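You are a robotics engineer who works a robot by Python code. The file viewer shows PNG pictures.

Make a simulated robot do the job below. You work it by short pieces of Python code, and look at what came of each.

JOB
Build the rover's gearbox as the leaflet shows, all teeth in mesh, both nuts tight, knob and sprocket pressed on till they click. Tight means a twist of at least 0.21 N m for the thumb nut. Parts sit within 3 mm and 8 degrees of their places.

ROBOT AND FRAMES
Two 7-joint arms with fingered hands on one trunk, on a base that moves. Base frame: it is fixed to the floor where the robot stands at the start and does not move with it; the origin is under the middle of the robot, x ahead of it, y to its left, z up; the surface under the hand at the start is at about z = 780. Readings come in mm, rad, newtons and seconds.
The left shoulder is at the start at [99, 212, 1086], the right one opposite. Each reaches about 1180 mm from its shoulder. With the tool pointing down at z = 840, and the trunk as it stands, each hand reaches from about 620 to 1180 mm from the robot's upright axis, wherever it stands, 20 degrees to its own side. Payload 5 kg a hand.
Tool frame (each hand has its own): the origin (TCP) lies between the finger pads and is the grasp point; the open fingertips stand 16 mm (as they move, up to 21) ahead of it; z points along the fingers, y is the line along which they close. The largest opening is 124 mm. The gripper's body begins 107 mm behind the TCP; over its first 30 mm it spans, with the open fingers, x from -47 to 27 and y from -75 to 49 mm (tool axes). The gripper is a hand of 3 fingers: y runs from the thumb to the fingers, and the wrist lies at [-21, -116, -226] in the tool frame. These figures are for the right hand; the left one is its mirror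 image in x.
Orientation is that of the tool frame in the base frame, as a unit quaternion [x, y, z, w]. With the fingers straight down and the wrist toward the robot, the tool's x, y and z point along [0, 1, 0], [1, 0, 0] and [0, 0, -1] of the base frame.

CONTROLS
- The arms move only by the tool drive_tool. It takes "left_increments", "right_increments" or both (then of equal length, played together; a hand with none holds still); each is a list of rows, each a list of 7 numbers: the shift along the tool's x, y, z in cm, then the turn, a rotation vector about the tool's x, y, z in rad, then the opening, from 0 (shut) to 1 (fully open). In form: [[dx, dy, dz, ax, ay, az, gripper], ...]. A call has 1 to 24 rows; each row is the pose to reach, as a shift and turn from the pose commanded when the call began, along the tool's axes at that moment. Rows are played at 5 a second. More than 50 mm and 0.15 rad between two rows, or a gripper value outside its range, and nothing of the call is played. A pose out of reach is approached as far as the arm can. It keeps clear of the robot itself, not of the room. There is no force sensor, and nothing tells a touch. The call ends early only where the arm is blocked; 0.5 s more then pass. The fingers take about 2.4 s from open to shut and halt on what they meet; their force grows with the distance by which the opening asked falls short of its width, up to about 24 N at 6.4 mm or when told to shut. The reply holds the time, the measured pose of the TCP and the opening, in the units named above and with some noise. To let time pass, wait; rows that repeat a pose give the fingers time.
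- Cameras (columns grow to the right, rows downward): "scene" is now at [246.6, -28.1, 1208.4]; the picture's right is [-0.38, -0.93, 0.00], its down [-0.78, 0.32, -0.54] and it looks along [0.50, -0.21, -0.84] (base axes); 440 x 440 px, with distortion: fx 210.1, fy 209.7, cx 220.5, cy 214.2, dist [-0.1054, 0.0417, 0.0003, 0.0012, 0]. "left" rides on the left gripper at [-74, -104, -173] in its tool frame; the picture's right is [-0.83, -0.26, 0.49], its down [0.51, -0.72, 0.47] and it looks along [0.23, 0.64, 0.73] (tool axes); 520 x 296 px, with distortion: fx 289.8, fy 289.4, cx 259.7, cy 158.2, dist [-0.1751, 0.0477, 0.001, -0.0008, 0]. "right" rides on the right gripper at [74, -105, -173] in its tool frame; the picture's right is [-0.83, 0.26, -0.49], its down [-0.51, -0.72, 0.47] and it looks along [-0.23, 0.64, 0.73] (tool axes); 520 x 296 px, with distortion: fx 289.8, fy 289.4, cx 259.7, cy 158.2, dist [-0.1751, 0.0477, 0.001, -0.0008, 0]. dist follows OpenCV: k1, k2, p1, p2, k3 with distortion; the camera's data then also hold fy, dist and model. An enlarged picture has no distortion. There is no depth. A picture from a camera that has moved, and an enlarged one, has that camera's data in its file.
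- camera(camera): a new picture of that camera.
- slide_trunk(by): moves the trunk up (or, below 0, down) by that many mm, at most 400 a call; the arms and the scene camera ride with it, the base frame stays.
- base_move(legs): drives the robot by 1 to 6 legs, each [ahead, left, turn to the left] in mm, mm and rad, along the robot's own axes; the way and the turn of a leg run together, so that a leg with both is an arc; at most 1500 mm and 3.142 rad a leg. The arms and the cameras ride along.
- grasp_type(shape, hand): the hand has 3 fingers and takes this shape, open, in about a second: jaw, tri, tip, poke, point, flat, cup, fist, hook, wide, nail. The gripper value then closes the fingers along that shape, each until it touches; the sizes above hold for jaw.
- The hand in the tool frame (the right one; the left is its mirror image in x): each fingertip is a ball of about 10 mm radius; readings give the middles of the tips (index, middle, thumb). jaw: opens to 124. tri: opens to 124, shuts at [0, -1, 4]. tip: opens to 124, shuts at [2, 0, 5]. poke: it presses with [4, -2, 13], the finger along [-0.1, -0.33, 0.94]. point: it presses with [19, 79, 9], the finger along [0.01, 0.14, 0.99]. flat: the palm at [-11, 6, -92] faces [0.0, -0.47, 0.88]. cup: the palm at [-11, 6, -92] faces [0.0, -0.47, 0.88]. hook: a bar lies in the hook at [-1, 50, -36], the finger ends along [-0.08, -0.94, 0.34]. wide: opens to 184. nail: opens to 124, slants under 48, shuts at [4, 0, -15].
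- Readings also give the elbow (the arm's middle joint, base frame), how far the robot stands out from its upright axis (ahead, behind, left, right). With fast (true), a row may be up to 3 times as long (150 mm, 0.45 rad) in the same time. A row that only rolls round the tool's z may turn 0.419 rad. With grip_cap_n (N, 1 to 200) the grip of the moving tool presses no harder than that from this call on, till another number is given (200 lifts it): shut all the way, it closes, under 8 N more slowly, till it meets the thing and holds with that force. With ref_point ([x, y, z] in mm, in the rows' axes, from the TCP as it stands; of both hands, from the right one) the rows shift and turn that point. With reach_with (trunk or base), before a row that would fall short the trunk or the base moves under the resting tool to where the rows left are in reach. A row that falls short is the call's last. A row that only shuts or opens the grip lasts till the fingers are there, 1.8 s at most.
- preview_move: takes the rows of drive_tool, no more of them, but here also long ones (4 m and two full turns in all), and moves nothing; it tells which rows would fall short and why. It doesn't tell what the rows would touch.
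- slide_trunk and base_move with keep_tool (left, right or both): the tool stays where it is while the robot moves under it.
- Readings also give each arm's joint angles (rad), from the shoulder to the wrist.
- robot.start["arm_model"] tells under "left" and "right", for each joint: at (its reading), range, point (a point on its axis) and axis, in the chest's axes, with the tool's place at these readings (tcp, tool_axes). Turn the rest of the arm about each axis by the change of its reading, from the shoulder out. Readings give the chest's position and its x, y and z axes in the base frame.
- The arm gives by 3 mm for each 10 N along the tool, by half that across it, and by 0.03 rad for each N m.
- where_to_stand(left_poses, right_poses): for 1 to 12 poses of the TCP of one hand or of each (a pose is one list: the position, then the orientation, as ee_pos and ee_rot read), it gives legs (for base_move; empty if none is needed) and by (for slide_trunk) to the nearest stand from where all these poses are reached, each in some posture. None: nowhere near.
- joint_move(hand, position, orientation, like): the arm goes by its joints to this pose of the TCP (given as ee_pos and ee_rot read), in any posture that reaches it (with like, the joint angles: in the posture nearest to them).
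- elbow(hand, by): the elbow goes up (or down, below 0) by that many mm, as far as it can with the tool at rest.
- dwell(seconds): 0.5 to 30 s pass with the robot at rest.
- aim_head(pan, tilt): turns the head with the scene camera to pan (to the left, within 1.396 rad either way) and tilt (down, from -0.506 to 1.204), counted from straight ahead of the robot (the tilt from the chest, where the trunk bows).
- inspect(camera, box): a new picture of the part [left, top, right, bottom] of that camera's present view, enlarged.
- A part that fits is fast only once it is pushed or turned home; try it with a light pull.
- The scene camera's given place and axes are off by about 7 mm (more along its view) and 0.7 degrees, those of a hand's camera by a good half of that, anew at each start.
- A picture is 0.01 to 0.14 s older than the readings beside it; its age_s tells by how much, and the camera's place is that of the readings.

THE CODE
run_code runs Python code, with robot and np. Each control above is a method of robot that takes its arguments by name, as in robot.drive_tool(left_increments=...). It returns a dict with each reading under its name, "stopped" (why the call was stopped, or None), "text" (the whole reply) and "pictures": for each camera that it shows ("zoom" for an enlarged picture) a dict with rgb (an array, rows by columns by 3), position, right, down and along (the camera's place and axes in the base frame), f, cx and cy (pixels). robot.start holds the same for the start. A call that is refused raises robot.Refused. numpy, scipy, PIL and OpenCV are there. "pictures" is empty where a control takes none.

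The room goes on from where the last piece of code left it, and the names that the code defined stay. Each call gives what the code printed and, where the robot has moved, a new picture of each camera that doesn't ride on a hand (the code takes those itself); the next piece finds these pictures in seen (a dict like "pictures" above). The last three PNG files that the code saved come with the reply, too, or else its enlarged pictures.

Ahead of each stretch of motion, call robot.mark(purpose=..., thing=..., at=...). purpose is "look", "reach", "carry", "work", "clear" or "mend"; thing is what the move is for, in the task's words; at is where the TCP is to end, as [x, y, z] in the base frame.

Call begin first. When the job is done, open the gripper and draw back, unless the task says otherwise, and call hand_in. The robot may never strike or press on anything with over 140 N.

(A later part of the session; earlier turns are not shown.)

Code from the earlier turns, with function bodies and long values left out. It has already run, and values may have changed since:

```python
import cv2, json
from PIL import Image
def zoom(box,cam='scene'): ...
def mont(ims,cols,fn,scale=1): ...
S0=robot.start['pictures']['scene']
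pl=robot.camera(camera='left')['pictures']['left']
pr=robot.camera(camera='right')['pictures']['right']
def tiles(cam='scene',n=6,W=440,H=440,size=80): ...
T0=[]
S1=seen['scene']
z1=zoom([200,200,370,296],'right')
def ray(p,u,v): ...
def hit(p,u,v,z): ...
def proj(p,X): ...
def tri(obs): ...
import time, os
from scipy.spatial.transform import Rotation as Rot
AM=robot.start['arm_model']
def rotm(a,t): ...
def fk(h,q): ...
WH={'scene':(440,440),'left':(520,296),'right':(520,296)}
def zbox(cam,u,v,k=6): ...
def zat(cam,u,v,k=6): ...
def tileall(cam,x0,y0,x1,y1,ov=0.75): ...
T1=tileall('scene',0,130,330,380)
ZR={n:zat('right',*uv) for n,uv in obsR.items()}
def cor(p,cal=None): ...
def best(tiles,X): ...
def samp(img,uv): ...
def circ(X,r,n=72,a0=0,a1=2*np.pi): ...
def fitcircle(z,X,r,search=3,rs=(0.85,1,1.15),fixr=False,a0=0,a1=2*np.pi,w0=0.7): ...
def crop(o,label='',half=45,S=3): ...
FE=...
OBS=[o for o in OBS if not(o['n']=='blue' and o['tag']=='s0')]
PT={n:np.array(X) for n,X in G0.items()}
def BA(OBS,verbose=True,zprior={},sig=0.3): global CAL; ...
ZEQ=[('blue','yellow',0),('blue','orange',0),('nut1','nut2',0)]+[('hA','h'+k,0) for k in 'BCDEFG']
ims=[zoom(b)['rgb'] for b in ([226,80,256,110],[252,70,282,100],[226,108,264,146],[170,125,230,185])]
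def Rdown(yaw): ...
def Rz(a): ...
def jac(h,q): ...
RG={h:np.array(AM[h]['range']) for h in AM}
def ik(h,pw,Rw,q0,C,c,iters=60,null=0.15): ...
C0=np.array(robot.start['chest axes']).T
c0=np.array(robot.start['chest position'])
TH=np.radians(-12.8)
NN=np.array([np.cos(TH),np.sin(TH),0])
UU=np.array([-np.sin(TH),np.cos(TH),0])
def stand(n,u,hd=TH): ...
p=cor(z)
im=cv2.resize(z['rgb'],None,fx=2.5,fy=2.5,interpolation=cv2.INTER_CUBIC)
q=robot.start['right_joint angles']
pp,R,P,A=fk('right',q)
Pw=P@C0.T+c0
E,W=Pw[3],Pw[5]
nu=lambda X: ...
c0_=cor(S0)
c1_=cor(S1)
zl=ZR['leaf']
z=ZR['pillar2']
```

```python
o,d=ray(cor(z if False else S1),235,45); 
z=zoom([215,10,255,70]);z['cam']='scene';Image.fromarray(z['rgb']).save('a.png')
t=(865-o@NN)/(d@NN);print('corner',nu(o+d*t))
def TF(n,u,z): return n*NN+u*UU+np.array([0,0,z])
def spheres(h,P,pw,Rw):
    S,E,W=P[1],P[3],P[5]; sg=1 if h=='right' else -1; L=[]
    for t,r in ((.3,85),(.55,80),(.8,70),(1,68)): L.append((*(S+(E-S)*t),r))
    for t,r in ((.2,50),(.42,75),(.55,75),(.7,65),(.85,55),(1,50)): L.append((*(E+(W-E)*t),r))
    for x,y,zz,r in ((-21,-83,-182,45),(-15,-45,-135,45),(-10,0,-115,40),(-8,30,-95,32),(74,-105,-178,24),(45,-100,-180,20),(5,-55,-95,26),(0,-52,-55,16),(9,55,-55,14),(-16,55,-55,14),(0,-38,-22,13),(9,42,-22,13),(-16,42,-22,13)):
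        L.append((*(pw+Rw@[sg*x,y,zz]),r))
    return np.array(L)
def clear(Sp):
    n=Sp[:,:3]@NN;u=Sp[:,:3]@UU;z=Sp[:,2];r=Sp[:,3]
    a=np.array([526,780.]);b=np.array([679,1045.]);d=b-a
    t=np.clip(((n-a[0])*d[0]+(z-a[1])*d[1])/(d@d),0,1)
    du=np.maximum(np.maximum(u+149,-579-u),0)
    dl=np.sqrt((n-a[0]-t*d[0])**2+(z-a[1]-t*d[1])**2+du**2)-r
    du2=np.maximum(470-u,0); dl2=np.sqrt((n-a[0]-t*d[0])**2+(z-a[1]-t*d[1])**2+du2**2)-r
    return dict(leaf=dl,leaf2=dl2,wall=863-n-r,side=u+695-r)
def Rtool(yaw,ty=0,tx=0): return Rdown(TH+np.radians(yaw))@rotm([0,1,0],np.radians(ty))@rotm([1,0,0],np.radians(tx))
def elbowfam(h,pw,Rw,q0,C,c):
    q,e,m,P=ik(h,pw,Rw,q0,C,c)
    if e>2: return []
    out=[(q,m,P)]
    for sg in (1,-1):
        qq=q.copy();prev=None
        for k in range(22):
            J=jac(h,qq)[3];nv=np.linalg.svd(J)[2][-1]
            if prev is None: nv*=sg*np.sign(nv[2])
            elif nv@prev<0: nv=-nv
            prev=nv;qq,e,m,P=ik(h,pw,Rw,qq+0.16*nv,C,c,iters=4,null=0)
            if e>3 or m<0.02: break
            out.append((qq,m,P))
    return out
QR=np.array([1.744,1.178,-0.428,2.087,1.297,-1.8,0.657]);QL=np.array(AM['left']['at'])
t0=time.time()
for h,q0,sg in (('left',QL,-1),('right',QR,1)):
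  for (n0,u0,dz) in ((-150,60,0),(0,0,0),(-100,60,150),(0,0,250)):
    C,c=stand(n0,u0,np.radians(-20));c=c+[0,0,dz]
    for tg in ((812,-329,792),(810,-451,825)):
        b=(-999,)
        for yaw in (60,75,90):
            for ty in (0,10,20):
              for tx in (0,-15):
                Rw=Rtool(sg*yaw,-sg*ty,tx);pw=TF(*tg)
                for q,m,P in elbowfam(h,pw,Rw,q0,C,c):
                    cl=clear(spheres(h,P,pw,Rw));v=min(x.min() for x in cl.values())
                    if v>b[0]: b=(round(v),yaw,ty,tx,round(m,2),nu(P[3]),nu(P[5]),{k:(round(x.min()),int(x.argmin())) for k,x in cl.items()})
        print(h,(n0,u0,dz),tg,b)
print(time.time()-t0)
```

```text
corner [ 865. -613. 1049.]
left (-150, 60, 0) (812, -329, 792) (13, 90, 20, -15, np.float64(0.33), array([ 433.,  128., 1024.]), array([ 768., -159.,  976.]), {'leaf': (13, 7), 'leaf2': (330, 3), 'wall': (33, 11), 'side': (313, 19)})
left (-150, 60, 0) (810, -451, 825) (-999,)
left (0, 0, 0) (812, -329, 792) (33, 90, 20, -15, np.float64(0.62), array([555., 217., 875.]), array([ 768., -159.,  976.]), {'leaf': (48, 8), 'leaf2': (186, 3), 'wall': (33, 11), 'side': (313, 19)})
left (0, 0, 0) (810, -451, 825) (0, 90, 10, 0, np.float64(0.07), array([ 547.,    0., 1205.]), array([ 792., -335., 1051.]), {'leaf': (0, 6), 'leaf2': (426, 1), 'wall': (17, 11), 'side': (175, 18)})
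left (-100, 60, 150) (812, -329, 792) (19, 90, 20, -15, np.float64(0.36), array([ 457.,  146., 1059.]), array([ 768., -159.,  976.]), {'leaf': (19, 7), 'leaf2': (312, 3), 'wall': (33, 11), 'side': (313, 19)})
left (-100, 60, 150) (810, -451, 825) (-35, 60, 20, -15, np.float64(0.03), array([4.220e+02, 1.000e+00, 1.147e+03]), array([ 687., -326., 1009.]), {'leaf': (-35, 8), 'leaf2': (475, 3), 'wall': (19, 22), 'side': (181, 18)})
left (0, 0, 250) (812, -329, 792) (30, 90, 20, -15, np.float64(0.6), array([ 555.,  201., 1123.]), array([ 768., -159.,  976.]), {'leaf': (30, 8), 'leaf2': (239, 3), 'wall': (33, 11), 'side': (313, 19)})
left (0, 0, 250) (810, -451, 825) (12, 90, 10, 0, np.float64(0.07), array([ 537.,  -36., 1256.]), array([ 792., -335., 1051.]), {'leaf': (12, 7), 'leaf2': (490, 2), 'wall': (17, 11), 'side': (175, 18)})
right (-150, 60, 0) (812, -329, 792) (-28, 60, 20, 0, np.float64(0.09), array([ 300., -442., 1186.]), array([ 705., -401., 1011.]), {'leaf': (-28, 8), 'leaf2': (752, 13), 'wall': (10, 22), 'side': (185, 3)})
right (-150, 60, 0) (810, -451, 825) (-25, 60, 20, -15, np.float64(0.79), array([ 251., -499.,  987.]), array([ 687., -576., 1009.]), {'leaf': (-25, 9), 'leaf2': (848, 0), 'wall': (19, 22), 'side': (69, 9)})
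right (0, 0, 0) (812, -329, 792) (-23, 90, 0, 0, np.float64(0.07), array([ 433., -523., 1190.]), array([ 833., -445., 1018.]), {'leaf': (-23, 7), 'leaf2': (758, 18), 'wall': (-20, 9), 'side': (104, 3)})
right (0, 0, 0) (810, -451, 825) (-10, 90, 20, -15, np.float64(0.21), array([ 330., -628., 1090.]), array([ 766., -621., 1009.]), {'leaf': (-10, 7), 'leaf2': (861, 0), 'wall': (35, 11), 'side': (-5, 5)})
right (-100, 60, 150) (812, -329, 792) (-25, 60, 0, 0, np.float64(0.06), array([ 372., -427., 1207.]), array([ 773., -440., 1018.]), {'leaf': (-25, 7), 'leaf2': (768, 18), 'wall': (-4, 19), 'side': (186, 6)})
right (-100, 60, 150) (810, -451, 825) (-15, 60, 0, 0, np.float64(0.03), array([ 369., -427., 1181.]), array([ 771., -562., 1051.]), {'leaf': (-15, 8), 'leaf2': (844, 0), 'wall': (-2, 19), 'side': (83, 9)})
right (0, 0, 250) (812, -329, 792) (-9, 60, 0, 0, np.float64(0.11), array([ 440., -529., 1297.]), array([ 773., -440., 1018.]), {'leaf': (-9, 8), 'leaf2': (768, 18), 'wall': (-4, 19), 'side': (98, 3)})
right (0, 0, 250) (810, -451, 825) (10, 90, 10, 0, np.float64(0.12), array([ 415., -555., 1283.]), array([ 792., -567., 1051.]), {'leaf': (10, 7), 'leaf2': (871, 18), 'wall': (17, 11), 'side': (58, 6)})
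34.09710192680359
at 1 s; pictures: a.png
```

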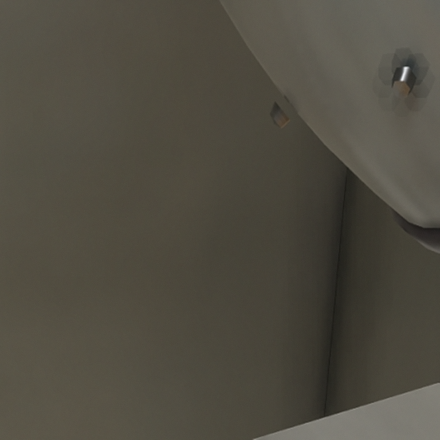

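```python
o,d=ray(cor(z),338,290);t=(865-o@NN)/(d@NN);print('corner',nu(o+d*t))
from scipy.optimize import minimize
def chest(n,u,hd,dz):
    pit=0.631*max(0,1-dz/288)
    return Rz(hd)@rotm([0,1,0],pit), Rz(hd)@np.array([83.5-0.3*dz,0,1098+dz])+n*NN+u*UU
def optpose(h,tg,q0,st,free=(),tymax=25,tries=4,bnds={}):
    sg=1 if h=='right' else -1;pw=TF(*tg);bst=None
    B=dict(n=(-250,40),u=(-100,400),hd=(-1.2,0.5),dz=(0,288));B.update(bnds);keys=['n','u','hd','dz'];sc=np.array([300,300,1,300.])
    def un(x):
        s=np.array(st,float)
        for i,k in enumerate(free): j=keys.index(k);s[j]=x[8+i]*sc[j]
        C,c=chest(*s);p,R,P,A=fk(h,x[:7]);return C@p+c,C@R,P@C.T+c,s
    def eq(x):
        p,R,P,s=un(x);return np.r_[(p-pw)/100,R[2,1]*3]
    def iq(x):
        p,R,P,s=un(x);cl=clear(spheres(h,P,p,R));return np.r_[np.concatenate(list(cl.values()))/100-x[7],(-R[2,2]-np.cos(np.radians(tymax)))*10]
    for k in range(tries):
        C,c=chest(*st);q,e,m,P=ik(h,pw,Rtool(sg*np.random.uniform(60,100),-sg*10),np.array(q0)+np.random.randn(7)*0.3*(k>0),C,c)
        x0=np.r_[q,0,[st[keys.index(k)]/sc[keys.index(k)] for k in free]]
        f=minimize(lambda x:-x[7],x0,method='SLSQP',constraints=[dict(type='eq',fun=eq),dict(type='ineq',fun=iq)],bounds=[(a+.12,b-.12) for a,b in RG[h]]+[(-2,1)]+[tuple(np.array(B[k])/sc[keys.index(k)]) for k in free],options=dict(maxiter=60))
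        if abs(eq(f.x)).max()<0.02 and iq(f.x).min()>-0.02 and (bst is None or f.x[7]>bst[7]): bst=f.x
    if bst is None: print(h,tg,st,'none');return
    p,R,P,s=un(bst);cl=clear(spheres(h,P,p,R));yaw=np.degrees(np.arctan2(R[1,1],R[0,1])-TH)
    print(h,tg,'stand',s.round(2),'clr',round(bst[7]*100),'yaw',round(yaw),'ty',round(np.degrees(np.arcsin(R[2,0]))),'E',nu(P[3]),'W',nu(P[5]),bst[:7].round(2),{k:(round(x.min()),int(x.argmin())) for k,x in cl.items()})
    return bst,R
np.set_printoptions(suppress=True,linewidth=200)
for tg in ((812,-329,792),(810,-451,825)):
    for h,q0 in (('left',QL),('right',QR)):
        optpose(h,tg,q0,(0,0,0,0))
        optpose(h,tg,q0,(0,0,0,0),free=('n','u','hd'))
        optpose(h,tg,q0,(0,0,0,150),free=('n','u','hd','dz'))
```

```text
corner [ 865. -702. 1023.]
left (812, -329, 792) stand [0. 0. 0. 0.] clr 9 yaw -111 ty 25 E [ 520.  164. 1015.] W [ 782. -194. 1005.] [ 2.04 -0.28 -1.52  0.96  1.74 -0.88 -1.19] {'leaf': (9, 7), 'leaf2': (262, 3), 'wall': (31, 11), 'side': (304, 19)}
left (812, -329, 792) stand [ 40.   187.34  -1.2    0.  ] clr 39 yaw -102 ty 25 E [703. 220. 878.] W [ 762. -200. 1005.] [ 1.4   0.88 -0.61  1.73  0.94 -1.16 -0.41] {'leaf': (39, 8), 'leaf2': (179, 2), 'wall': (39, 11), 'side': (300, 19)}
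left (812, -329, 792) stand [ 40.   193.96  -1.2    0.  ] clr 39 yaw -102 ty 25 E [706. 223. 884.] W [ 762. -200. 1005.] [ 1.43  0.88 -0.65  1.71  0.95 -1.14 -0.4 ] {'leaf': (39, 8), 'leaf2': (176, 2), 'wall': (39, 11), 'side': (300, 19)}
right (812, -329, 792) stand [0. 0. 0. 0.] clr -27 yaw 100 ty -5 E [ 432. -560. 1165.] W [ 833. -443. 1019.] [ 2.71  1.16 -2.45  1.44  2.54 -1.1  -1.71] {'leaf': (-27, 7), 'leaf2': (758, 18), 'wall': (-20, 9), 'side': (67, 3)}
right (812, -329, 792) stand [  40.   -100.      0.33    0.  ] clr -5 yaw 88 ty -3 E [ 482. -600. 1262.] W [ 818. -445. 1018.] [ 0.7   1.99 -0.65  1.81  2.74 -0.73 -1.6 ] {'leaf': (-5, 7), 'leaf2': (758, 18), 'wall': (-5, 9), 'side': (27, 3)}
right (812, -329, 792) stand [  40.  -100.     0.5  288. ] clr 14 yaw 95 ty -11 E [ 528. -588. 1338.] W [ 799. -446. 1017.] [ 0.05  1.52 -0.86  1.45  2.74 -0.52 -2.05] {'leaf': (14, 7), 'leaf2': (757, 18), 'wall': (14, 11), 'side': (39, 3)}
left (810, -451, 825) (0, 0, 0, 0) none
left (810, -451, 825) stand [40.   58.32 -1.14  0.  ] clr 33 yaw -110 ty 25 E [ 725.   80. 1230.] W [ 779. -316. 1038.] [ 2.73  0.85 -2.45  1.69  1.67 -0.35 -0.38] {'leaf': (33, 7), 'leaf2': (347, 1), 'wall': (33, 6), 'side': (181, 19)}
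left (810, -451, 825) stand [  40.   -100.     -1.2   285.94] clr 37 yaw -107 ty 25 E [ 704.  -27. 1366.] W [ 770. -318. 1038.] [ 1.61  0.96 -2.45  1.5  -0.26 -0.09  1.36] {'leaf': (37, 8), 'leaf2': (523, 2), 'wall': (37, 11), 'side': (180, 19)}
right (810, -451, 825) stand [0. 0. 0. 0.] clr -20 yaw 72 ty -5 E [ 341. -620. 1125.] W [ 774. -561. 1052.] [ 2.85  1.41 -2.4   1.46  2.28 -1.04 -1.28] {'leaf': (-20, 7), 'leaf2': (814, 0), 'wall': (12, 19), 'side': (7, 3)}
right (810, -451, 825) stand [  40.   -100.      0.45    0.  ] clr 7 yaw 73 ty -3 E [ 402. -620. 1268.] W [ 785. -564. 1051.] [ 1.33  2.14 -1.31  1.75  2.74 -0.79 -1.56] {'leaf': (7, 7), 'leaf2': (799, 0), 'wall': (9, 12), 'side': (7, 3)}
right (810, -451, 825) stand [ 40.   -55.16   0.37 288.  ] clr 22 yaw 100 ty -16 E [ 455. -605. 1335.] W [ 791. -572. 1048.] [-0.25  1.51 -0.5   1.25  2.74 -0.82 -2.32] {'leaf': (22, 8), 'leaf2': (873, 19), 'wall': (22, 11), 'side': (22, 3)}
at 1 s; pictures: none, as the robot has not moved
```

```python
ST=dict(robot.start); LOG=[]
def upd(r):
    global ST
    for k,v in r.items():
        if k not in('pictures','text'): ST[k]=v
    LOG.append({k:v for k,v in r.items() if k not in('pictures','text')})
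    if r.get('stopped'): print('STOPPED',r['stopped'])
    return r
def pose(h): return np.array(ST[h+'_ee_pos'],float),Rot.from_quat(ST[h+'_ee_rot']).as_matrix()
def chestnow(): return np.array(ST['chest axes']).T,np.array(ST['chest position'])
GR={'left':1.0,'right':1.0}
def mkpath(h,wps,v=32,w=0.11,blend=40,ease=True,start=None):
    p0,R0=pose(h) if start is None else start
    K=[(p0,R0,GR[h])]
    for wp in wps:
        K.append((np.array(wp[0],float),K[-1][1] if len(wp)<2 or wp[1] is None else wp[1],K[-1][2] if len(wp)<3 or wp[2] is None else wp[2]))
    D=[]
    for a,b in zip(K[:-1],K[1:]):
        rv=Rot.from_matrix(b[1]@a[1].T).as_rotvec();n=max(int(np.linalg.norm(b[0]-a[0])/0.5),int(np.linalg.norm(rv)/0.002),2)
        for t in np.arange(n)/n: D.append(np.r_[a[0]+(b[0]-a[0])*t,(Rot.from_rotvec(rv*t)*Rot.from_matrix(a[1])).as_quat(),a[2]+(b[2]-a[2])*t])
    D.append(np.r_[K[-1][0],Rot.from_matrix(K[-1][1]).as_quat(),K[-1][2]]);D=np.array(D)
    for i in range(1,len(D)):
        if D[i,3:7]@D[i-1,3:7]<0: D[i,3:7]*=-1
    if len(K)>2 and blend>0:
        m=int(blend);E=D.copy();cs=np.vstack([np.zeros(8),np.cumsum(D,0)])
        for i in range(len(D)):
            k=min(m,i,len(D)-1-i);E[i]=(cs[i+k+1]-cs[i-k])/(2*k+1)
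        D=E
    Q=Rot.from_quat(D[:,3:7]);ds=np.maximum(np.maximum(np.linalg.norm(np.diff(D[:,:3],axis=0),axis=1)/v,(Q[1:]*Q[:-1].inv()).magnitude()/w),abs(np.diff(D[:,7]))/0.09)
    s=np.r_[0,np.cumsum(ds+1e-9)];T=s[-1]
    if ease and T>1.5:
        N=int(np.ceil(T+1.6));wt=np.minimum(1,np.minimum((np.arange(N)+0.8)/1.8,(N-np.arange(N)-0.2)/2.2));ss=np.cumsum(wt)/wt.sum()*T
    else:
        N=max(1,int(np.ceil(T)));ss=np.arange(1,N+1)/N*T
    out=[]
    for x in ss:
        r=np.array([np.interp(x,s,D[:,j]) for j in range(8)]);out.append((r[:3],Rot.from_quat(r[3:7]).as_matrix(),float(np.clip(r[7],0,1))))
    return out
def torows(path,p0,R0):
    return [[*map(float,R0.T@(p-p0)/10),*map(float,Rot.from_matrix(R0.T@R).as_rotvec()),g] for p,R,g in path]
def play(h,path,**kw):
    p0,R0=pose(h)
    for i in range(0,len(path),24):
        ch=path[i:i+24]
        r=upd(robot.drive_tool(**{h+'_increments':torows(ch,p0,R0)},**kw));GR[h]=ch[-1][2];p0,R0=ch[-1][:2]
        if r['stopped']: print(r['text']);break
    return r
def status(h):
    p,R=pose(h);C,c=chestnow();q=np.array(ST[h+'_joint angles']);P=fk(h,q)[2]@C.T+c;cl=clear(spheres(h,P,p,R))
    print(h,'p',p,'nu',np.array([p@NN,p@UU]).round(1),'yaw %.1f'%np.degrees(np.arctan2(R[1,1],R[0,1])-TH),'tilt',np.degrees(R[2,:2]).round(2),'open',ST[h+'_opening'],'q',q,'E',nu(P[3]),{k:(round(x.min()),int(x.argmin())) for k,x in cl.items()})
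def go(h,wps,v=32,w=0.11,blend=40,ease=True,**kw):
    r=play(h,mkpath(h,wps,v,w,blend,ease),**kw);status(h);return r
def prev(h,wps):
    path=mkpath(h,wps,v=45,w=0.14);k=int(np.ceil(len(path)/24));path=path[::-1][::k][::-1]
    print(robot.preview_move(**{h+'_increments':torows(path,*pose(h))})['text'])
def sim(h,wps,q0=None,null=0.02,Cc=None,every=3,start=None):
    path=mkpath(h,wps,start=start);q=np.array(ST[h+'_joint angles'] if q0 is None else q0);C,c=chestnow() if Cc is None else Cc
    for i,(p,R,g) in enumerate(path):
        q,e,m,P=ik(h,p,R,q,C,c,iters=12,null=null);cl=clear(spheres(h,P,p,R))
        if i%every==0 or i==len(path)-1 or e>2: print(i,nu(p),'err %.0f marg %.2f'%(e,m),q.round(2),'E',nu(P[3]),{k:(round(x.min()),int(x.argmin())) for k,x in cl.items()})
    return q
rg=PT['red'].copy()
wps=[(np.r_[rg[:2],925],Rtool(-75),0.33),(np.r_[rg[:2],812],),(np.r_[rg[:2],920],),(TF(421,-30,920),Rtool(-110)),(TF(421,-30,850),)]
sim('left',wps);prev('left',wps)
optpose('left',(812,-329,792),QL,(20,130,-1.0,0));optpose('left',(810,-451,825),QL,(20,130,-1.0,0));
```

```text
0 [ 599.  293. 1028.] err 0 marg 0.04 [ 1.85  0.76 -0.71  2.24  1.06 -1.97  1.03] E [323. 609. 985.] {'leaf': (398, 14), 'leaf2': (145, 19), 'wall': (194, 18), 'side': (873, 14)}
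3 [ 603.  273. 1005.] err 0 marg 0.26 [ 1.8   0.8  -0.72  2.23  1.16 -1.75  0.76] E [303. 620. 976.] {'leaf': (392, 18), 'leaf2': (175, 13), 'wall': (190, 19), 'side': (886, 14)}
6 [606. 253. 983.] err 0 marg 0.33 [ 1.77  0.81 -0.73  2.19  1.29 -1.58  0.46] E [294. 623. 965.] {'leaf': (355, 18), 'leaf2': (179, 11), 'wall': (186, 19), 'side': (901, 18)}
9 [610. 233. 961.] err 0 marg 0.40 [ 1.74  0.79 -0.76  2.12  1.43 -1.49  0.13] E [298. 616. 953.] {'leaf': (322, 18), 'leaf2': (156, 6), 'wall': (189, 19), 'side': (868, 18)}
12 [614. 213. 938.] err 0 marg 0.48 [ 1.73  0.74 -0.79  2.03  1.57 -1.48 -0.2 ] E [315. 601. 942.] {'leaf': (295, 18), 'leaf2': (123, 6), 'wall': (197, 19), 'side': (840, 18)}
15 [616. 201. 876.] err 0 marg 0.53 [ 1.67  0.72 -0.85  1.99  1.6  -1.44 -0.43] E [312. 591. 915.] {'leaf': (281, 18), 'leaf2': (91, 7), 'wall': (197, 12), 'side': (827, 18)}
18 [616. 201. 863.] err 0 marg 0.53 [ 1.66  0.73 -0.87  1.99  1.59 -1.42 -0.44] E [307. 593. 912.] {'leaf': (281, 18), 'leaf2': (87, 7), 'wall': (197, 12), 'side': (827, 18)}
21 [587. 167. 920.] err 0 marg 0.48 [ 1.75  0.69 -0.87  2.04  1.67 -1.48 -0.38] E [336. 583. 937.] {'leaf': (250, 18), 'leaf2': (112, 6), 'wall': (224, 11), 'side': (792, 18)}
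24 [526.  95. 920.] err 0 marg 0.37 [ 1.77  0.6  -0.92  2.15  1.71 -1.48 -0.36] E [367. 554. 933.] {'leaf': (192, 19), 'leaf2': (127, 5), 'wall': (263, 9), 'side': (721, 19)}
27 [466.  23. 920.] err 0 marg 0.29 [ 1.8   0.48 -1.    2.22  1.72 -1.47 -0.33] E [409. 507. 933.] {'leaf': (167, 22), 'leaf2': (110, 3), 'wall': (303, 9), 'side': (647, 19)}
30 [421. -30. 887.] err 0 marg 0.25 [ 1.78  0.38 -1.1   2.26  1.67 -1.44 -0.34] E [431. 465. 916.] {'leaf': (159, 22), 'leaf2': (83, 3), 'wall': (330, 6), 'side': (594, 19)}
32 [421. -30. 850.] err 0 marg 0.25 [ 1.74  0.4  -1.15  2.26  1.62 -1.4  -0.38] E [417. 472. 898.] {'leaf': (142, 22), 'leaf2': (85, 3), 'wall': (332, 9), 'side': (594, 19)}
every row is in reach
left fingertips at the last pose, as now bent (base frame): [[357.0, -178.0, 846.0], [378.0, -191.0, 845.0], [442.0, -62.0, 848.0]]
left (812, -329, 792) stand [ 20. 130.  -1.   0.] clr 38 yaw -104 ty 25 E [667. 211. 869.] W [ 765. -199. 1005.] [ 1.51  0.73 -0.72  1.67  0.99 -1.17 -0.54] {'leaf': (38, 8), 'leaf2': (189, 2), 'wall': (38, 11), 'side': (301, 19)}
left (810, -451, 825) stand [ 20. 130.  -1.   0.] clr 13 yaw -119 ty 25 E [679.  99. 929.] W [ 800. -313. 1038.] [ 1.77  0.55 -0.91  1.33  1.26 -1.11 -0.88] {'leaf': (13, 6), 'leaf2': (273, 1), 'wall': (13, 9), 'side': (186, 19)}
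at 1 s; pictures: scene
```

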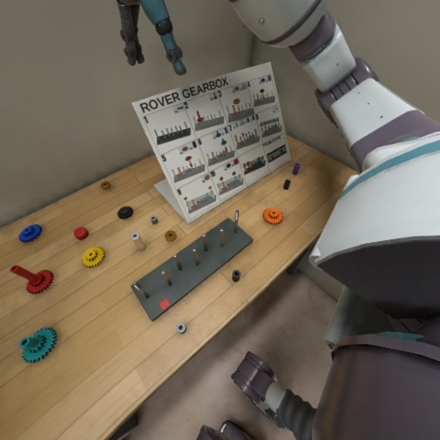

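```python
robot.mark(purpose='look',thing='red gear',at=[649,156,1031])
r=upd(robot.aim_head(pan=0.3,tilt=0.95))
z=zoom([0,0,440,440]);Image.fromarray(cv2.resize(z['rgb'],None,fx=2.2,fy=2.2,interpolation=cv2.INTER_CUBIC)).save('a.png')
```

```text
at 3 s; pictures: scene, a.png
```

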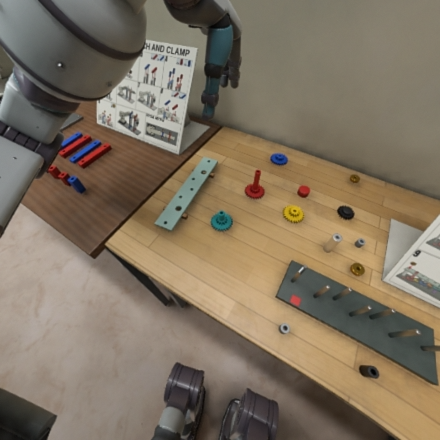

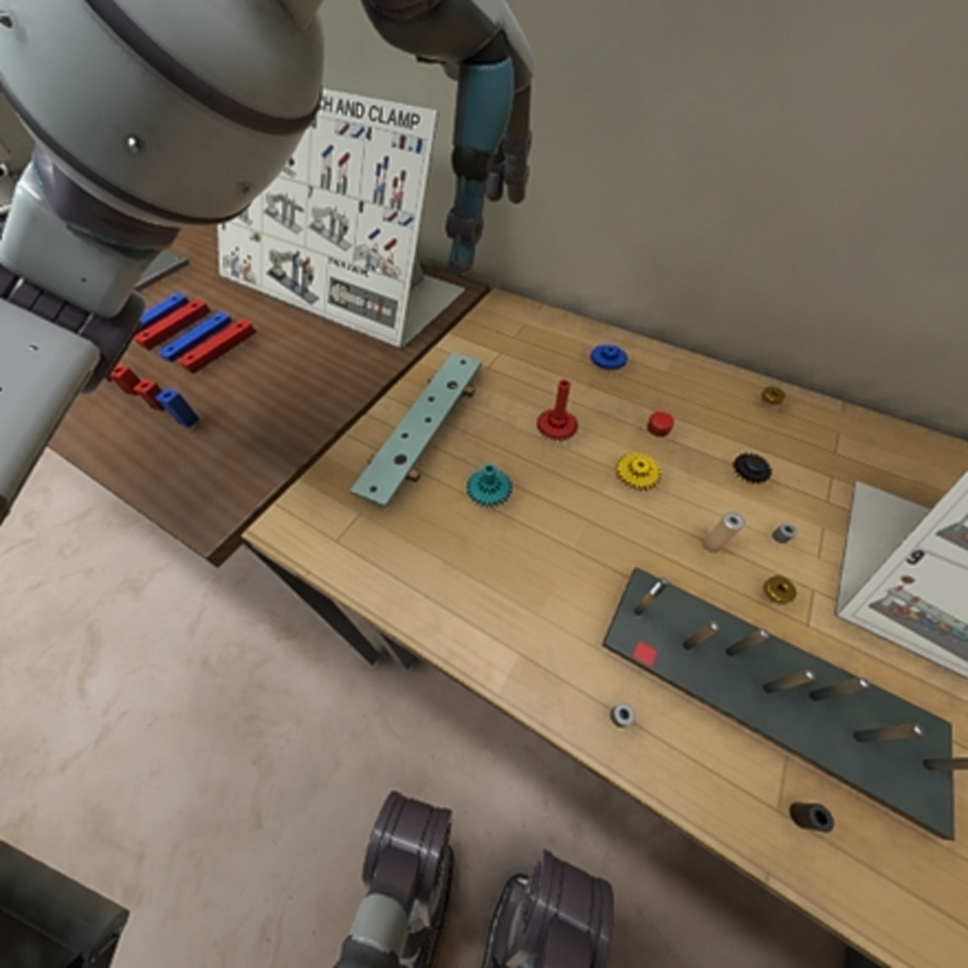

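```python
def pic(cam):
    p=robot.camera(camera=cam)['pictures'][cam];p['cam']=cam;return p
def inview(p,X,m=4):
    q=cor(p);d=np.array(X)-q['position'];a=d@q['along']
    if a<=0 or np.hypot(d@q['right'],d@q['down'])/a>1.7: return None
    u,v=proj(q,X)[0];W,H=WH[p['cam']]
    return (u,v) if m<u<W-m and m<v<H-m else None
def zon(p,X,k=6):
    uv=inview(p,X,0)
    return None if uv is None else zat(p['cam'],*uv,k)
RAD={n:FE[n][1] for n in FE};RAD.update(knob=15.3,sprk=12.1,hA=4.3,hC=4.3,hD=4.3,hE=4.3,hG=4.3)
def observe(cam,names,tag,search=2.4,p=None):
    p=p or pic(cam);out=[];ims=[]
    for n in names:
        if inview(p,PT[n]) is None: continue
        z=zon(p,PT[n]);X=PT[n]
        o=fitcircle(z,X,RAD[n],search=search,rs=(1,));o['n']=n;o['tag']=tag
        if n in('knob','sprk','nut1','nut2'): o['w']=0.4
        out.append(o);s=np.ptp(o['ring'],axis=0).max();hf=int(max(24,s*0.9))
        ims.append(cv2.resize(crop(o,'',half=hf,S=max(1,int(120/hf))),(200,200),interpolation=cv2.INTER_AREA))
        cv2.putText(ims[-1],'%s %.2f %.2f'%(n,o['r'],o['rms']),(3,14),cv2.FONT_HERSHEY_SIMPLEX,0.45,(255,255,255),1)
        cv2.putText(ims[-1],str((o['X']-X)[:2].round(1)),(3,192),cv2.FONT_HERSHEY_SIMPLEX,0.45,(255,255,255),1)
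    return out,ims
S2=pic('scene')
o2,ims=observe('scene',['blue','red','teal','yellow','pillar','grey','white','black1','hA','hB','hC','hD','hE','hF','hG','sprk','nut2','nut1'],'s2',p=S2)
mont(ims,6,'a.png')
pc={'PL':(9,216,242,867),'P1':(10,54,257,852),'P2':(10,123,218,852),'P3':(10,206,234,852),'P4':(10,270,198,852),'P5':(11,76,210,852),'PR':(11,180,168,867)}
for n,(i,u,v,zz) in pc.items(): PT[n]=hit(cor(T0[i]),u/0.7,v/0.7,zz)
ims=[]
for n in ('PL','P1','P3','PR'):
    z=best(T1,PT[n]-[0,0,30]);u,v=proj(cor(z),PT[n]-[0,0,30])[0];ims.append(crop(dict(z=z,u=u,v=v),n,half=75,S=4))
mont(ims,2,'b.png')
```

```text
at 3 s; pictures: a.png, b.png
```

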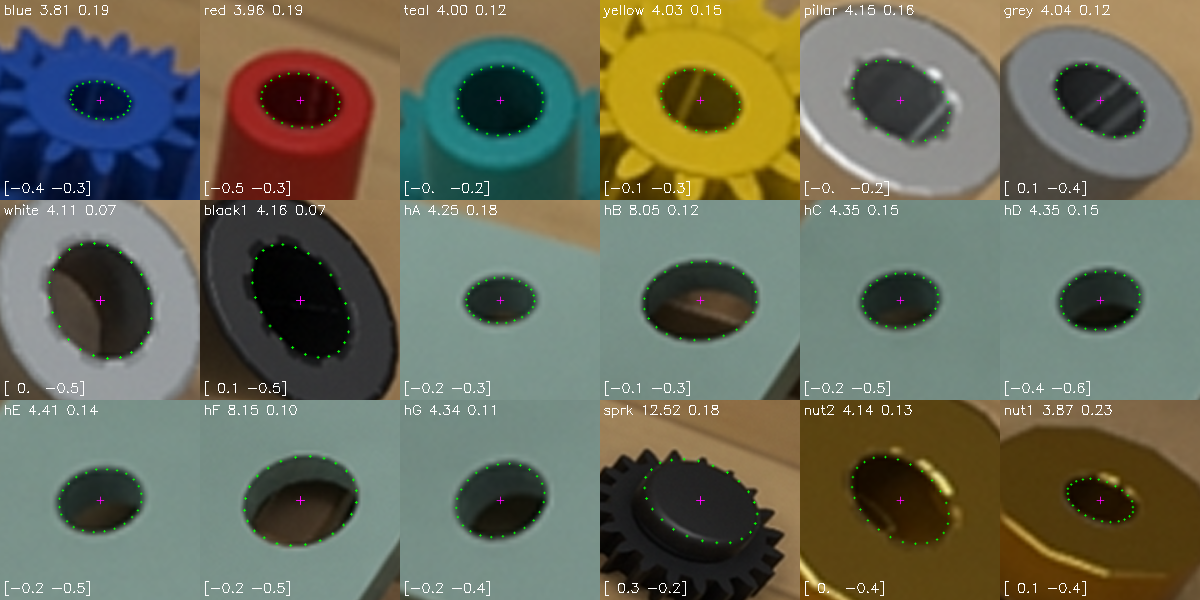

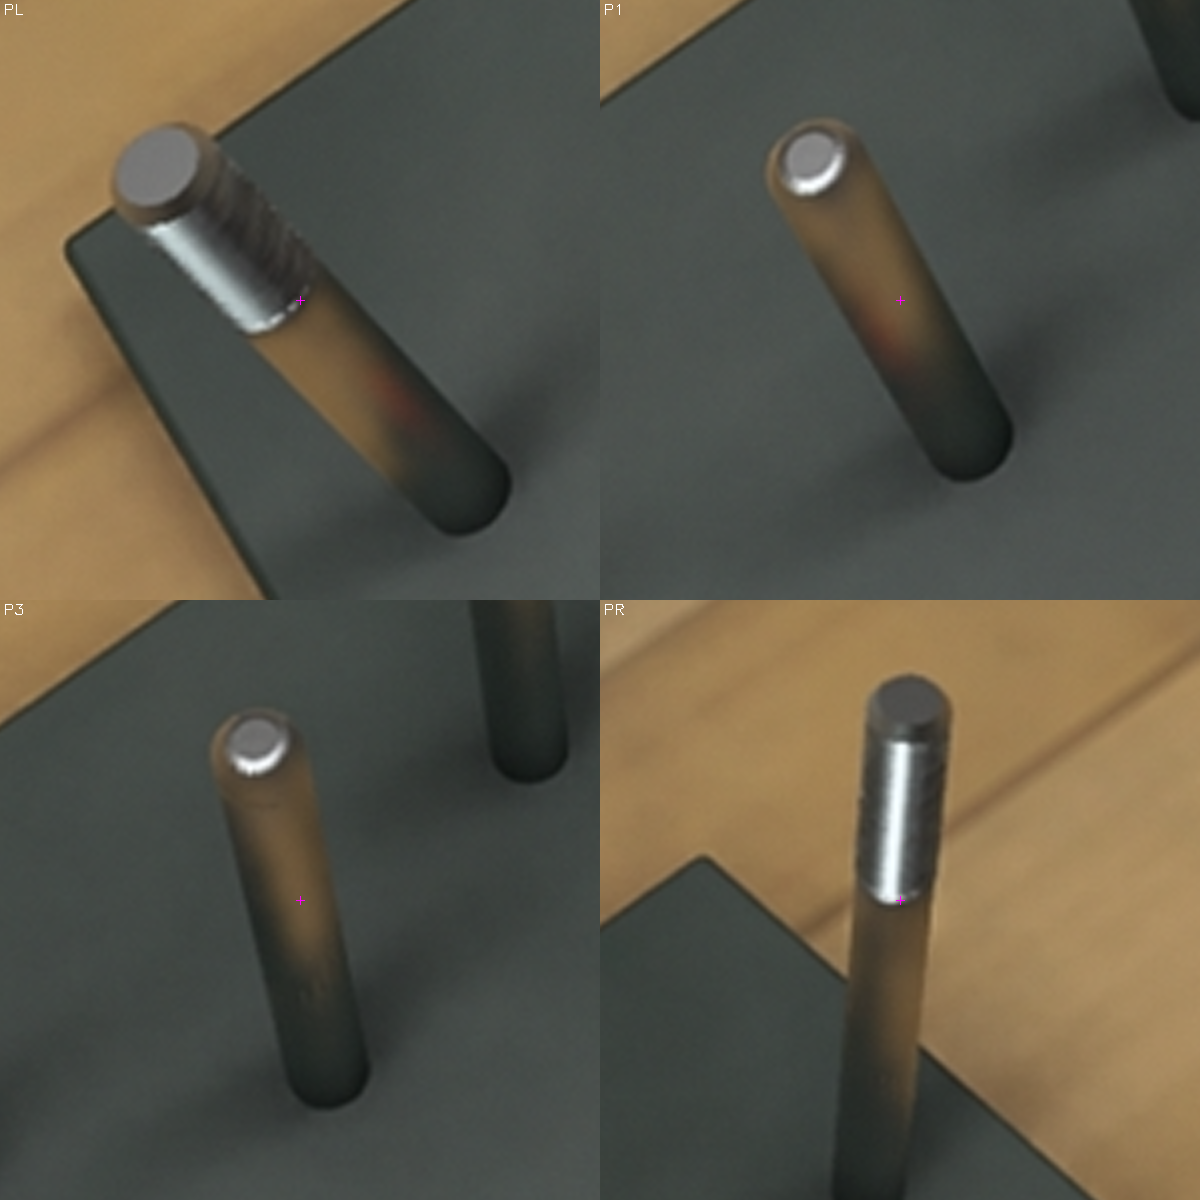

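```python
OBS+=o2
RAD.update({n:1.85 for n in('P1','P2','P3','P4','P5')});RAD.update(PL=2.85,PR=2.85)
ims=[]
for n in pc:
    for tag,T in (('s0',T0),('s1',T1)):
        z=best(T,PT[n]);o=fitcircle(z,PT[n],RAD[n],search=1.6,rs=(1,),w0=0.45);o['n']=n;o['tag']=tag;OBS.append(o);ims.append(crop(o,n+' %.2f'%o['r'],half=20,S=5))
mont(ims,7,'b.png')
ZEQ+=[('P1',k,0) for k in('P2','P3','P4','P5')]+[('PL','PR',0),('grey','white',0),('black1','black2',0)]
BA(OBS,verbose=False)
rg=PT['red'].copy();print(rg)
robot.mark(purpose='reach',thing='red gear',at=[float(rg[0]),float(rg[1]),812])
r=go('left',[(np.r_[rg[:2],905],Rtool(-80),0.33)])
L1=pic('left');Image.fromarray(cv2.resize(L1['rgb'],None,fx=2,fy=2,interpolation=cv2.INTER_CUBIC)).save('a.png')
print(ST['left_fingertips'],ST['chest position'])
```

```text
scene [-2.17 -1.22 -7.57] [-0.023 -0.896 -0.451] [0.4 0.8 1.1 0.5 0.6 0.8]
left [ 0.99 -0.43 -3.36] [-0.059  0.174 -0.252] [1.6 1.6 2.1 1.5 1.8 1.4]
right [1.53 3.03 2.26] [-0.478  0.328  0.071] [2.1 2.3 2.4 2.3 2.5 1.6]
rms 0.14
[645.01634456  58.02919556 858.42574149]
left p [643.4  58.9 905.2] nu [614.4 200. ] yaw -80.2 tilt [0.01 0.23] open 40.7 q [ 1.716  0.702 -0.843  1.955  1.676 -1.494 -0.492] E [327. 586. 929.] {'leaf': (280, 18), 'leaf2': (92, 6), 'wall': (197, 9), 'side': (825, 18)}
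[[-8.2, 29.9, 5.1], [15.3, 30.2, 4.4], [-0.2, -30.9, 4.5]] [83.4, -1.1, 1098.4]
at 7 s; pictures: scene, b.png, a.png
```

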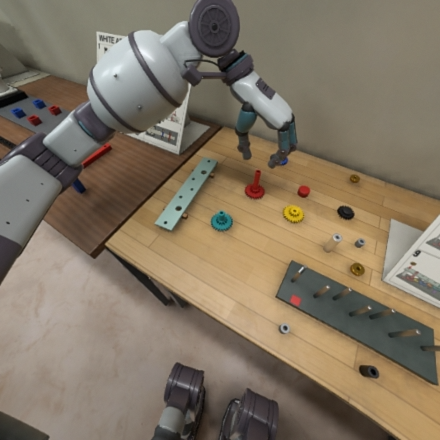

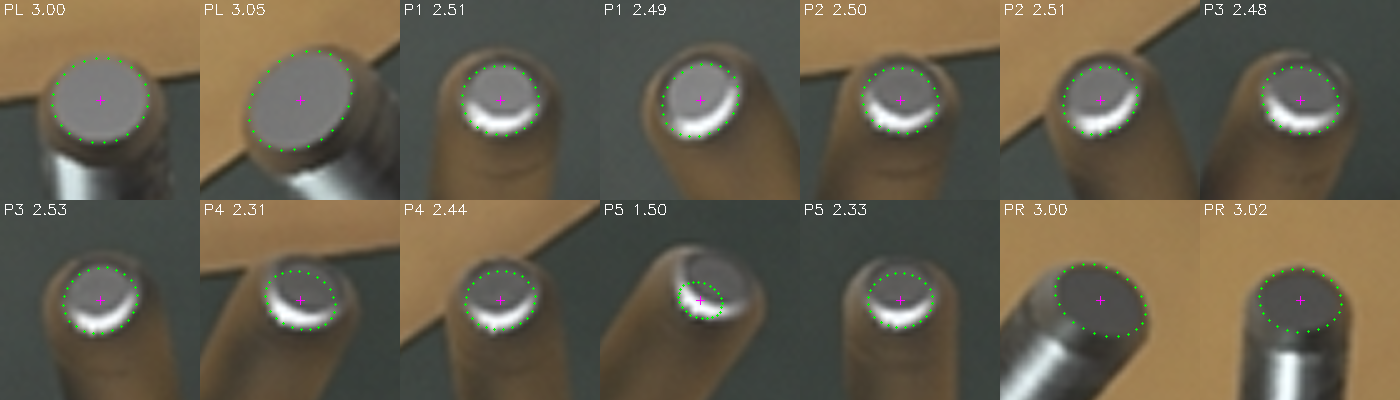

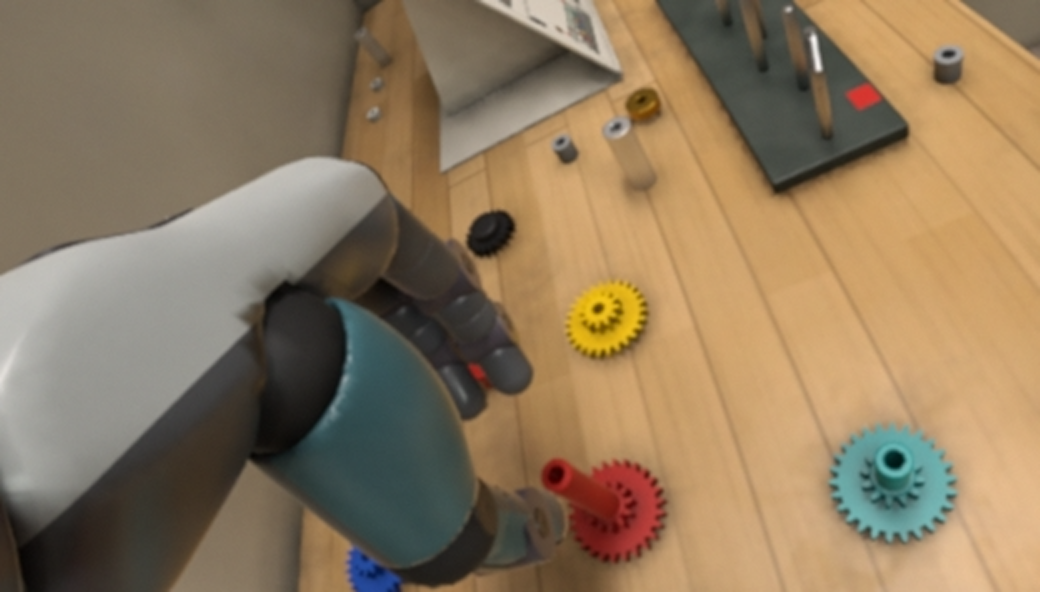

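```python
OBS=[o for o in OBS if o['n'] not in('P1','P2','P3','P4','P5')]
RAD.update(PL=3.0,PR=3.0)
o3,ims=observe('left',['red','teal','yellow','pillar','grey','white','nut2','PL'],'l1',p=L1,search=3)
zb=zat('left',186,40);zb2=zat('left',186,20);ims.append(zb['rgb'][:200,160:360]);
mont(ims,5,'a.png',1.3)
zs=zoom([190,0,330,100],'left');zs['cam']='left'
mont([zb['rgb'],zb2['rgb'],zs['rgb']],2,'b.png',1.5)
z=zoom([0,0,320,320]);z['cam']='scene';p=cor(z)
im=cv2.resize(z['rgb'],None,fx=2.6,fy=2.6,interpolation=cv2.INTER_CUBIC)
pw,Rw=pose('left');C,c=chestnow();P=fk('left',ST['left_joint angles'])[2]@C.T+c
def drawsph(im,p,Sp,k):
    for x in Sp:
        d=x[:3]-p['position'];a=np.cross(d,[0,0,1]);a/=np.linalg.norm(a);b=np.cross(d,a);b/=np.linalg.norm(b)
        t=np.linspace(0,2*np.pi,40)[:,None];uv=proj(p,x[:3]+x[3]*(np.cos(t)*a+np.sin(t)*b))*k
        if d@p['along']>50: cv2.polylines(im,[uv.astype(np.int32)],True,(0,255,0),1)
drawsph(im,p,spheres('left',P,pw,Rw),2.6)
Image.fromarray(im).save('c.png')
```

```text
at 7 s; pictures: a.png, b.png, c.png
```

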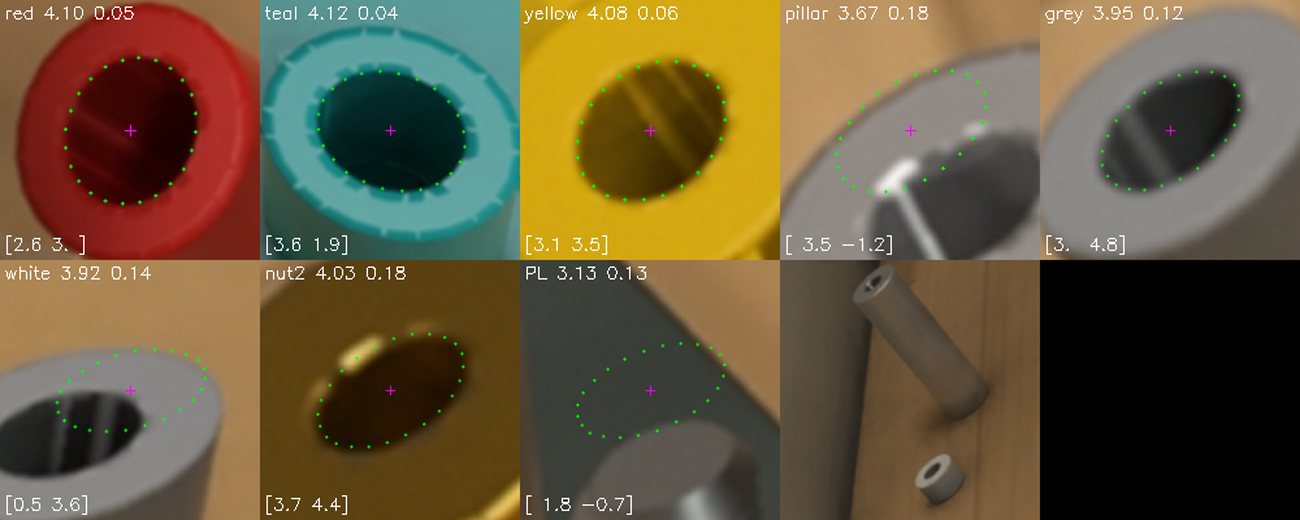

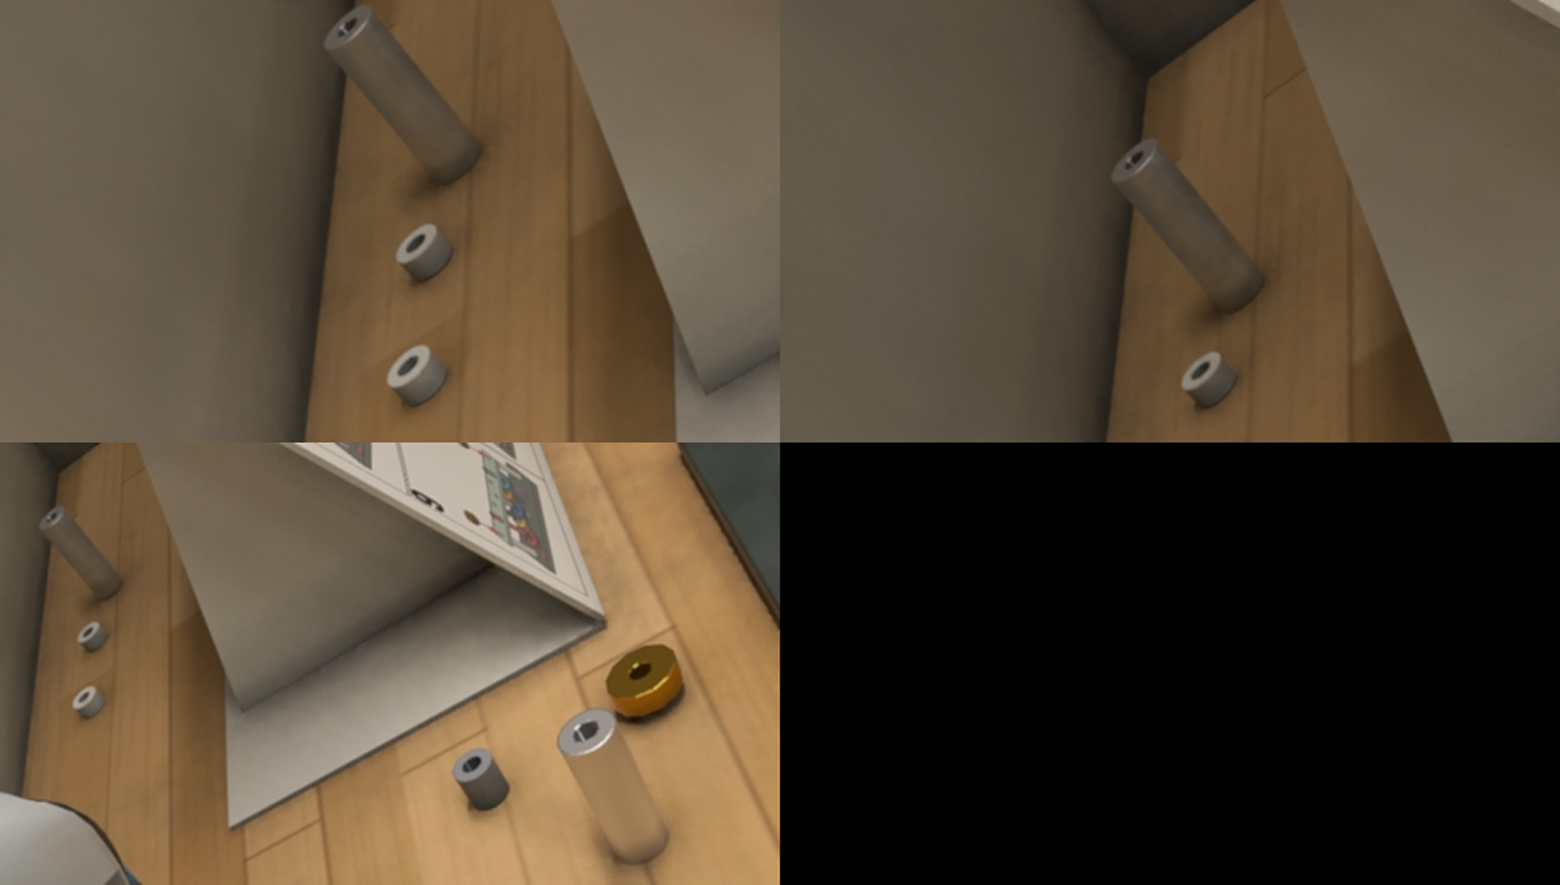

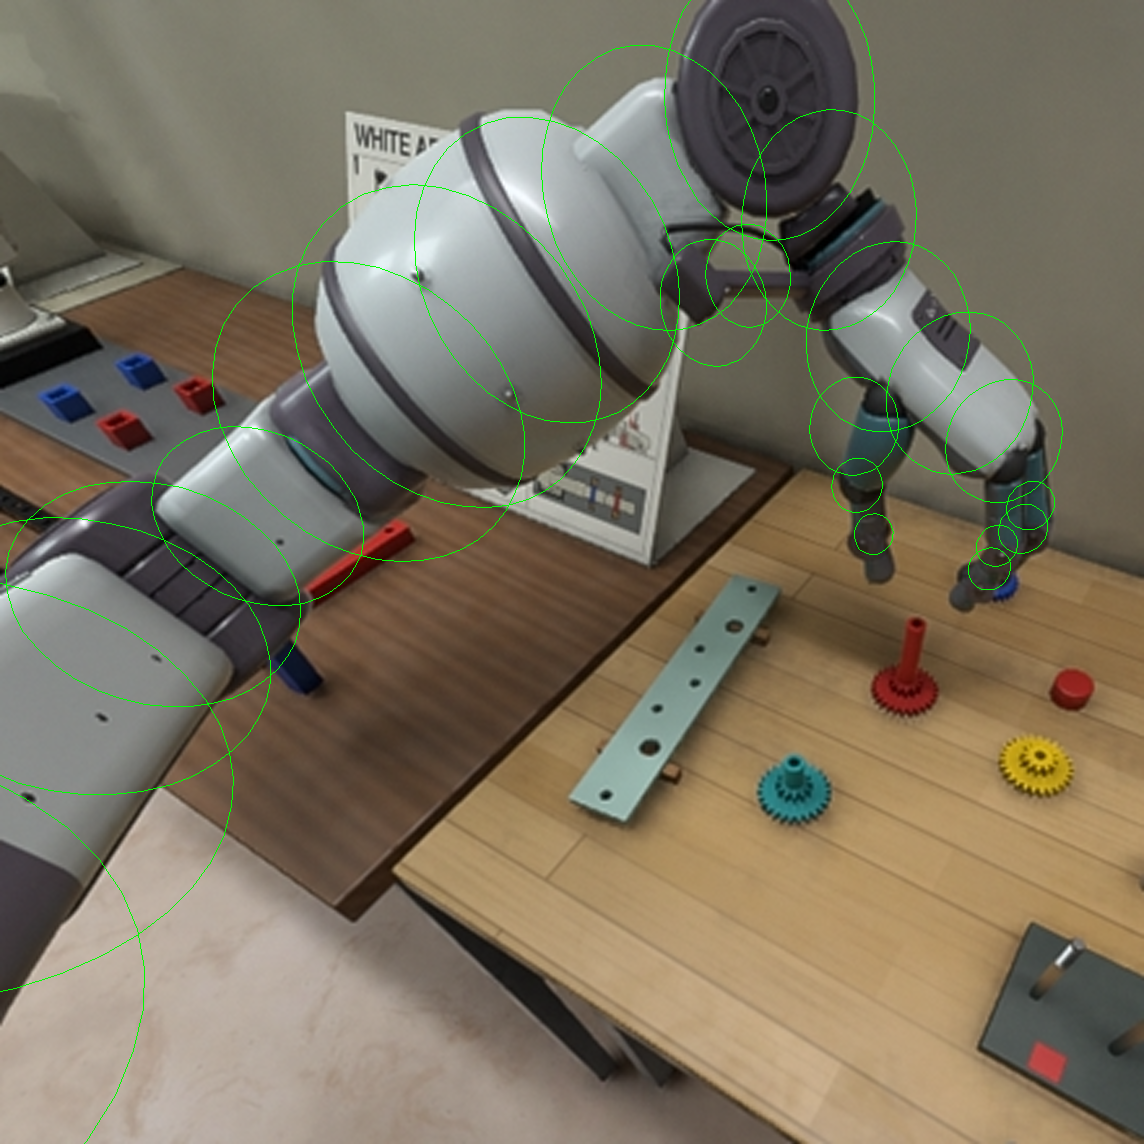

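```python
good=[o for o in o3 if o['n'] not in('pillar','white','PL')]
OBS+=good;BA(OBS,verbose=False);ims=[]
for o in o3:
    if o['n'] in('pillar','white','PL'):
        n=o['n'];oo=fitcircle(o['z'],PT[n],RAD[n],search=6,rs=(1,));oo['n']=n;oo['tag']='l1';OBS.append(oo);ims.append(crop(oo,n,half=50,S=2))
for n,uv,zz in (('wA',(411/1.5,366/1.5),790),('white2',(417/1.5,243/1.5),790),('pillar2',(347/1.5,27/1.5),836)):
    oo=fitcircle(zb,hit(cor(zb),*uv,zz),4,search=1.5,rs=(1,));oo['n']=n;oo['tag']='l1';oo['w']=0.5;OBS.append(oo);ims.append(crop(oo,n,half=25,S=4));print(n,nu(oo['X']))
mont(ims,6,'a.png')
ZEQ+=[('wA','white2',0),('pillar','pillar2',0)]
BA(OBS)
```

```text
scene [-1.99 -1.1  -6.93] [ 0.003 -0.842 -0.363] [0.4 0.8 1.  0.4 0.3 0.3]
left [ 1.52 -1.63 -2.52] [ 0.088  0.086 -0.147] [1.  1.  1.1 1.  1.1 0.8]
right [2.88 3.26 2.62] [-0.511  0.565  0.137] [2.  2.2 2.1 2.  2.2 1.5]
rms 0.16
wA [ 811. -328.  790.]
white2 [ 812. -398.  790.]
pillar2 [ 803. -454.  836.]
scene [-1.93 -1.25 -7.21] [ 0.013 -0.824 -0.333] [0.3 0.8 1.  0.4 0.3 0.3]
left [ 0.97 -1.28 -3.16] [ 0.182  0.119 -0.234] [0.9 1.  1.  1.  0.9 0.6]
right [ 2.08 13.55  7.16] [-0.087  0.312  1.15 ] [1.8 3.1 2.4 2.  2.1 2.3]
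rms 1.23
PL [421.5 -72.6 872.7] [0.3 0.3 1.4] s0:0.1 s1:0.1 l1:0.0
PR [ 367.2 -311.4  872.7] [0.4 0.5 1.4] s0:0.0 s1:0.0
black1 [ 302.3 -217.6  804.6] [0.4 1.  2.5] s0:0.0 s1:0.0 s2:0.0
black2 [ 336.9 -540.3  804.6] [0.7 2.6 2.5] s0:0.0 s1:0.1
blue [807.8  11.8 795.4] [0.5 0.4 1.3] s1:0.2 l0:0.2 r0:0.2 s0:0.1 s2:0.2
grey [ 560.9 -218.5  795.9] [0.4 0.3 1.4] s0:0.1 s1:0.1 r0:0.4 s2:0.1 l1:0.3
hA [714.8 215.6 795.7] [0.6 0.4 1.4] s0:0.2 l0:0.2 s2:0.1
hB [663.9 213.4 795.7] [0.6 0.4 1.4] s0:0.2 l0:0.2 s2:0.1
hC [629.5 231.4 795.7] [0.7 0.5 1.4] s0:0.0 s2:0.0
hD [592.2 220.5 795.7] [0.6 0.4 1.4] s0:0.1 s2:0.0
hE [557.9 238.7 795.7] [0.6 0.5 1.4] s0:0.0 s2:0.0
hF [520.5 227.8 795.7] [0.5 0.4 1.4] s0:0.0 s2:0.0
hG [471.2 240.3 795.7] [0.4 0.5 1.4] s0:0.1 s2:0.1
knob [685.6 -73.8 794.7] [1.2 0.6 1.9] s0:0.4 s1:0.5 l0:0.3
nut1 [ 786.1 -218.9  792.3] [0.9 0.6 1.5] s0:0.1 s1:0.2 l0:1.1 r0:1.5 s2:0.2
nut2 [ 489.6 -208.9  792.3] [0.6 0.6 1.5] s0:0.0 s1:0.2 s2:0.2 l1:0.4
orange [ 317.3 -416.8  795.4] [0.3 0.5 1.4] s0:0.1 s1:0.0
pillar [ 527.3 -145.2  833.8] [0.4 0.3 1.4] s0:0.1 s1:0.1 s2:0.1 l1:0.0
pillar2 [ 684.1 -631.7  833.8] [1.2 3.8 1.4] l1:0.0
purple [ 342.1 -619.1  814.1] [1.5 7.1 5.2] s0:0.0 s1:0.0
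red [648.2  57.3 855.9] [0.4 0.3 1.3] s0:0.2 s1:0.1 l0:0.2 s2:0.1 l1:0.4
sprk [ 647.7 -188.7  795.7] [0.9 0.5 1.7] s0:0.1 s1:0.1 r0:0.4 s2:0.5
teal [523.9 113.8 819.6] [0.3 0.3 1.3] s0:0.1 s1:0.0 s2:0.1 l1:0.1
wA [ 699.  -409.9  829.6] [1.3 4.6 2.4] l1:0.0
white [327.5 -70.9 795.8] [0.2 0.2 1.4] s0:0.1 s1:0.1 s2:0.1 l1:0.4
white2 [ 697.8 -485.6  829.6] [1.7 1.7 2.4] r0:0.4 l1:10.9
yellow [602.4 -55.2 795.5] [0.3 0.3 1.3] s0:0.1 s1:0.1 l0:0.2 s2:0.1 l1:0.1
at 7 s; pictures: a.png
```

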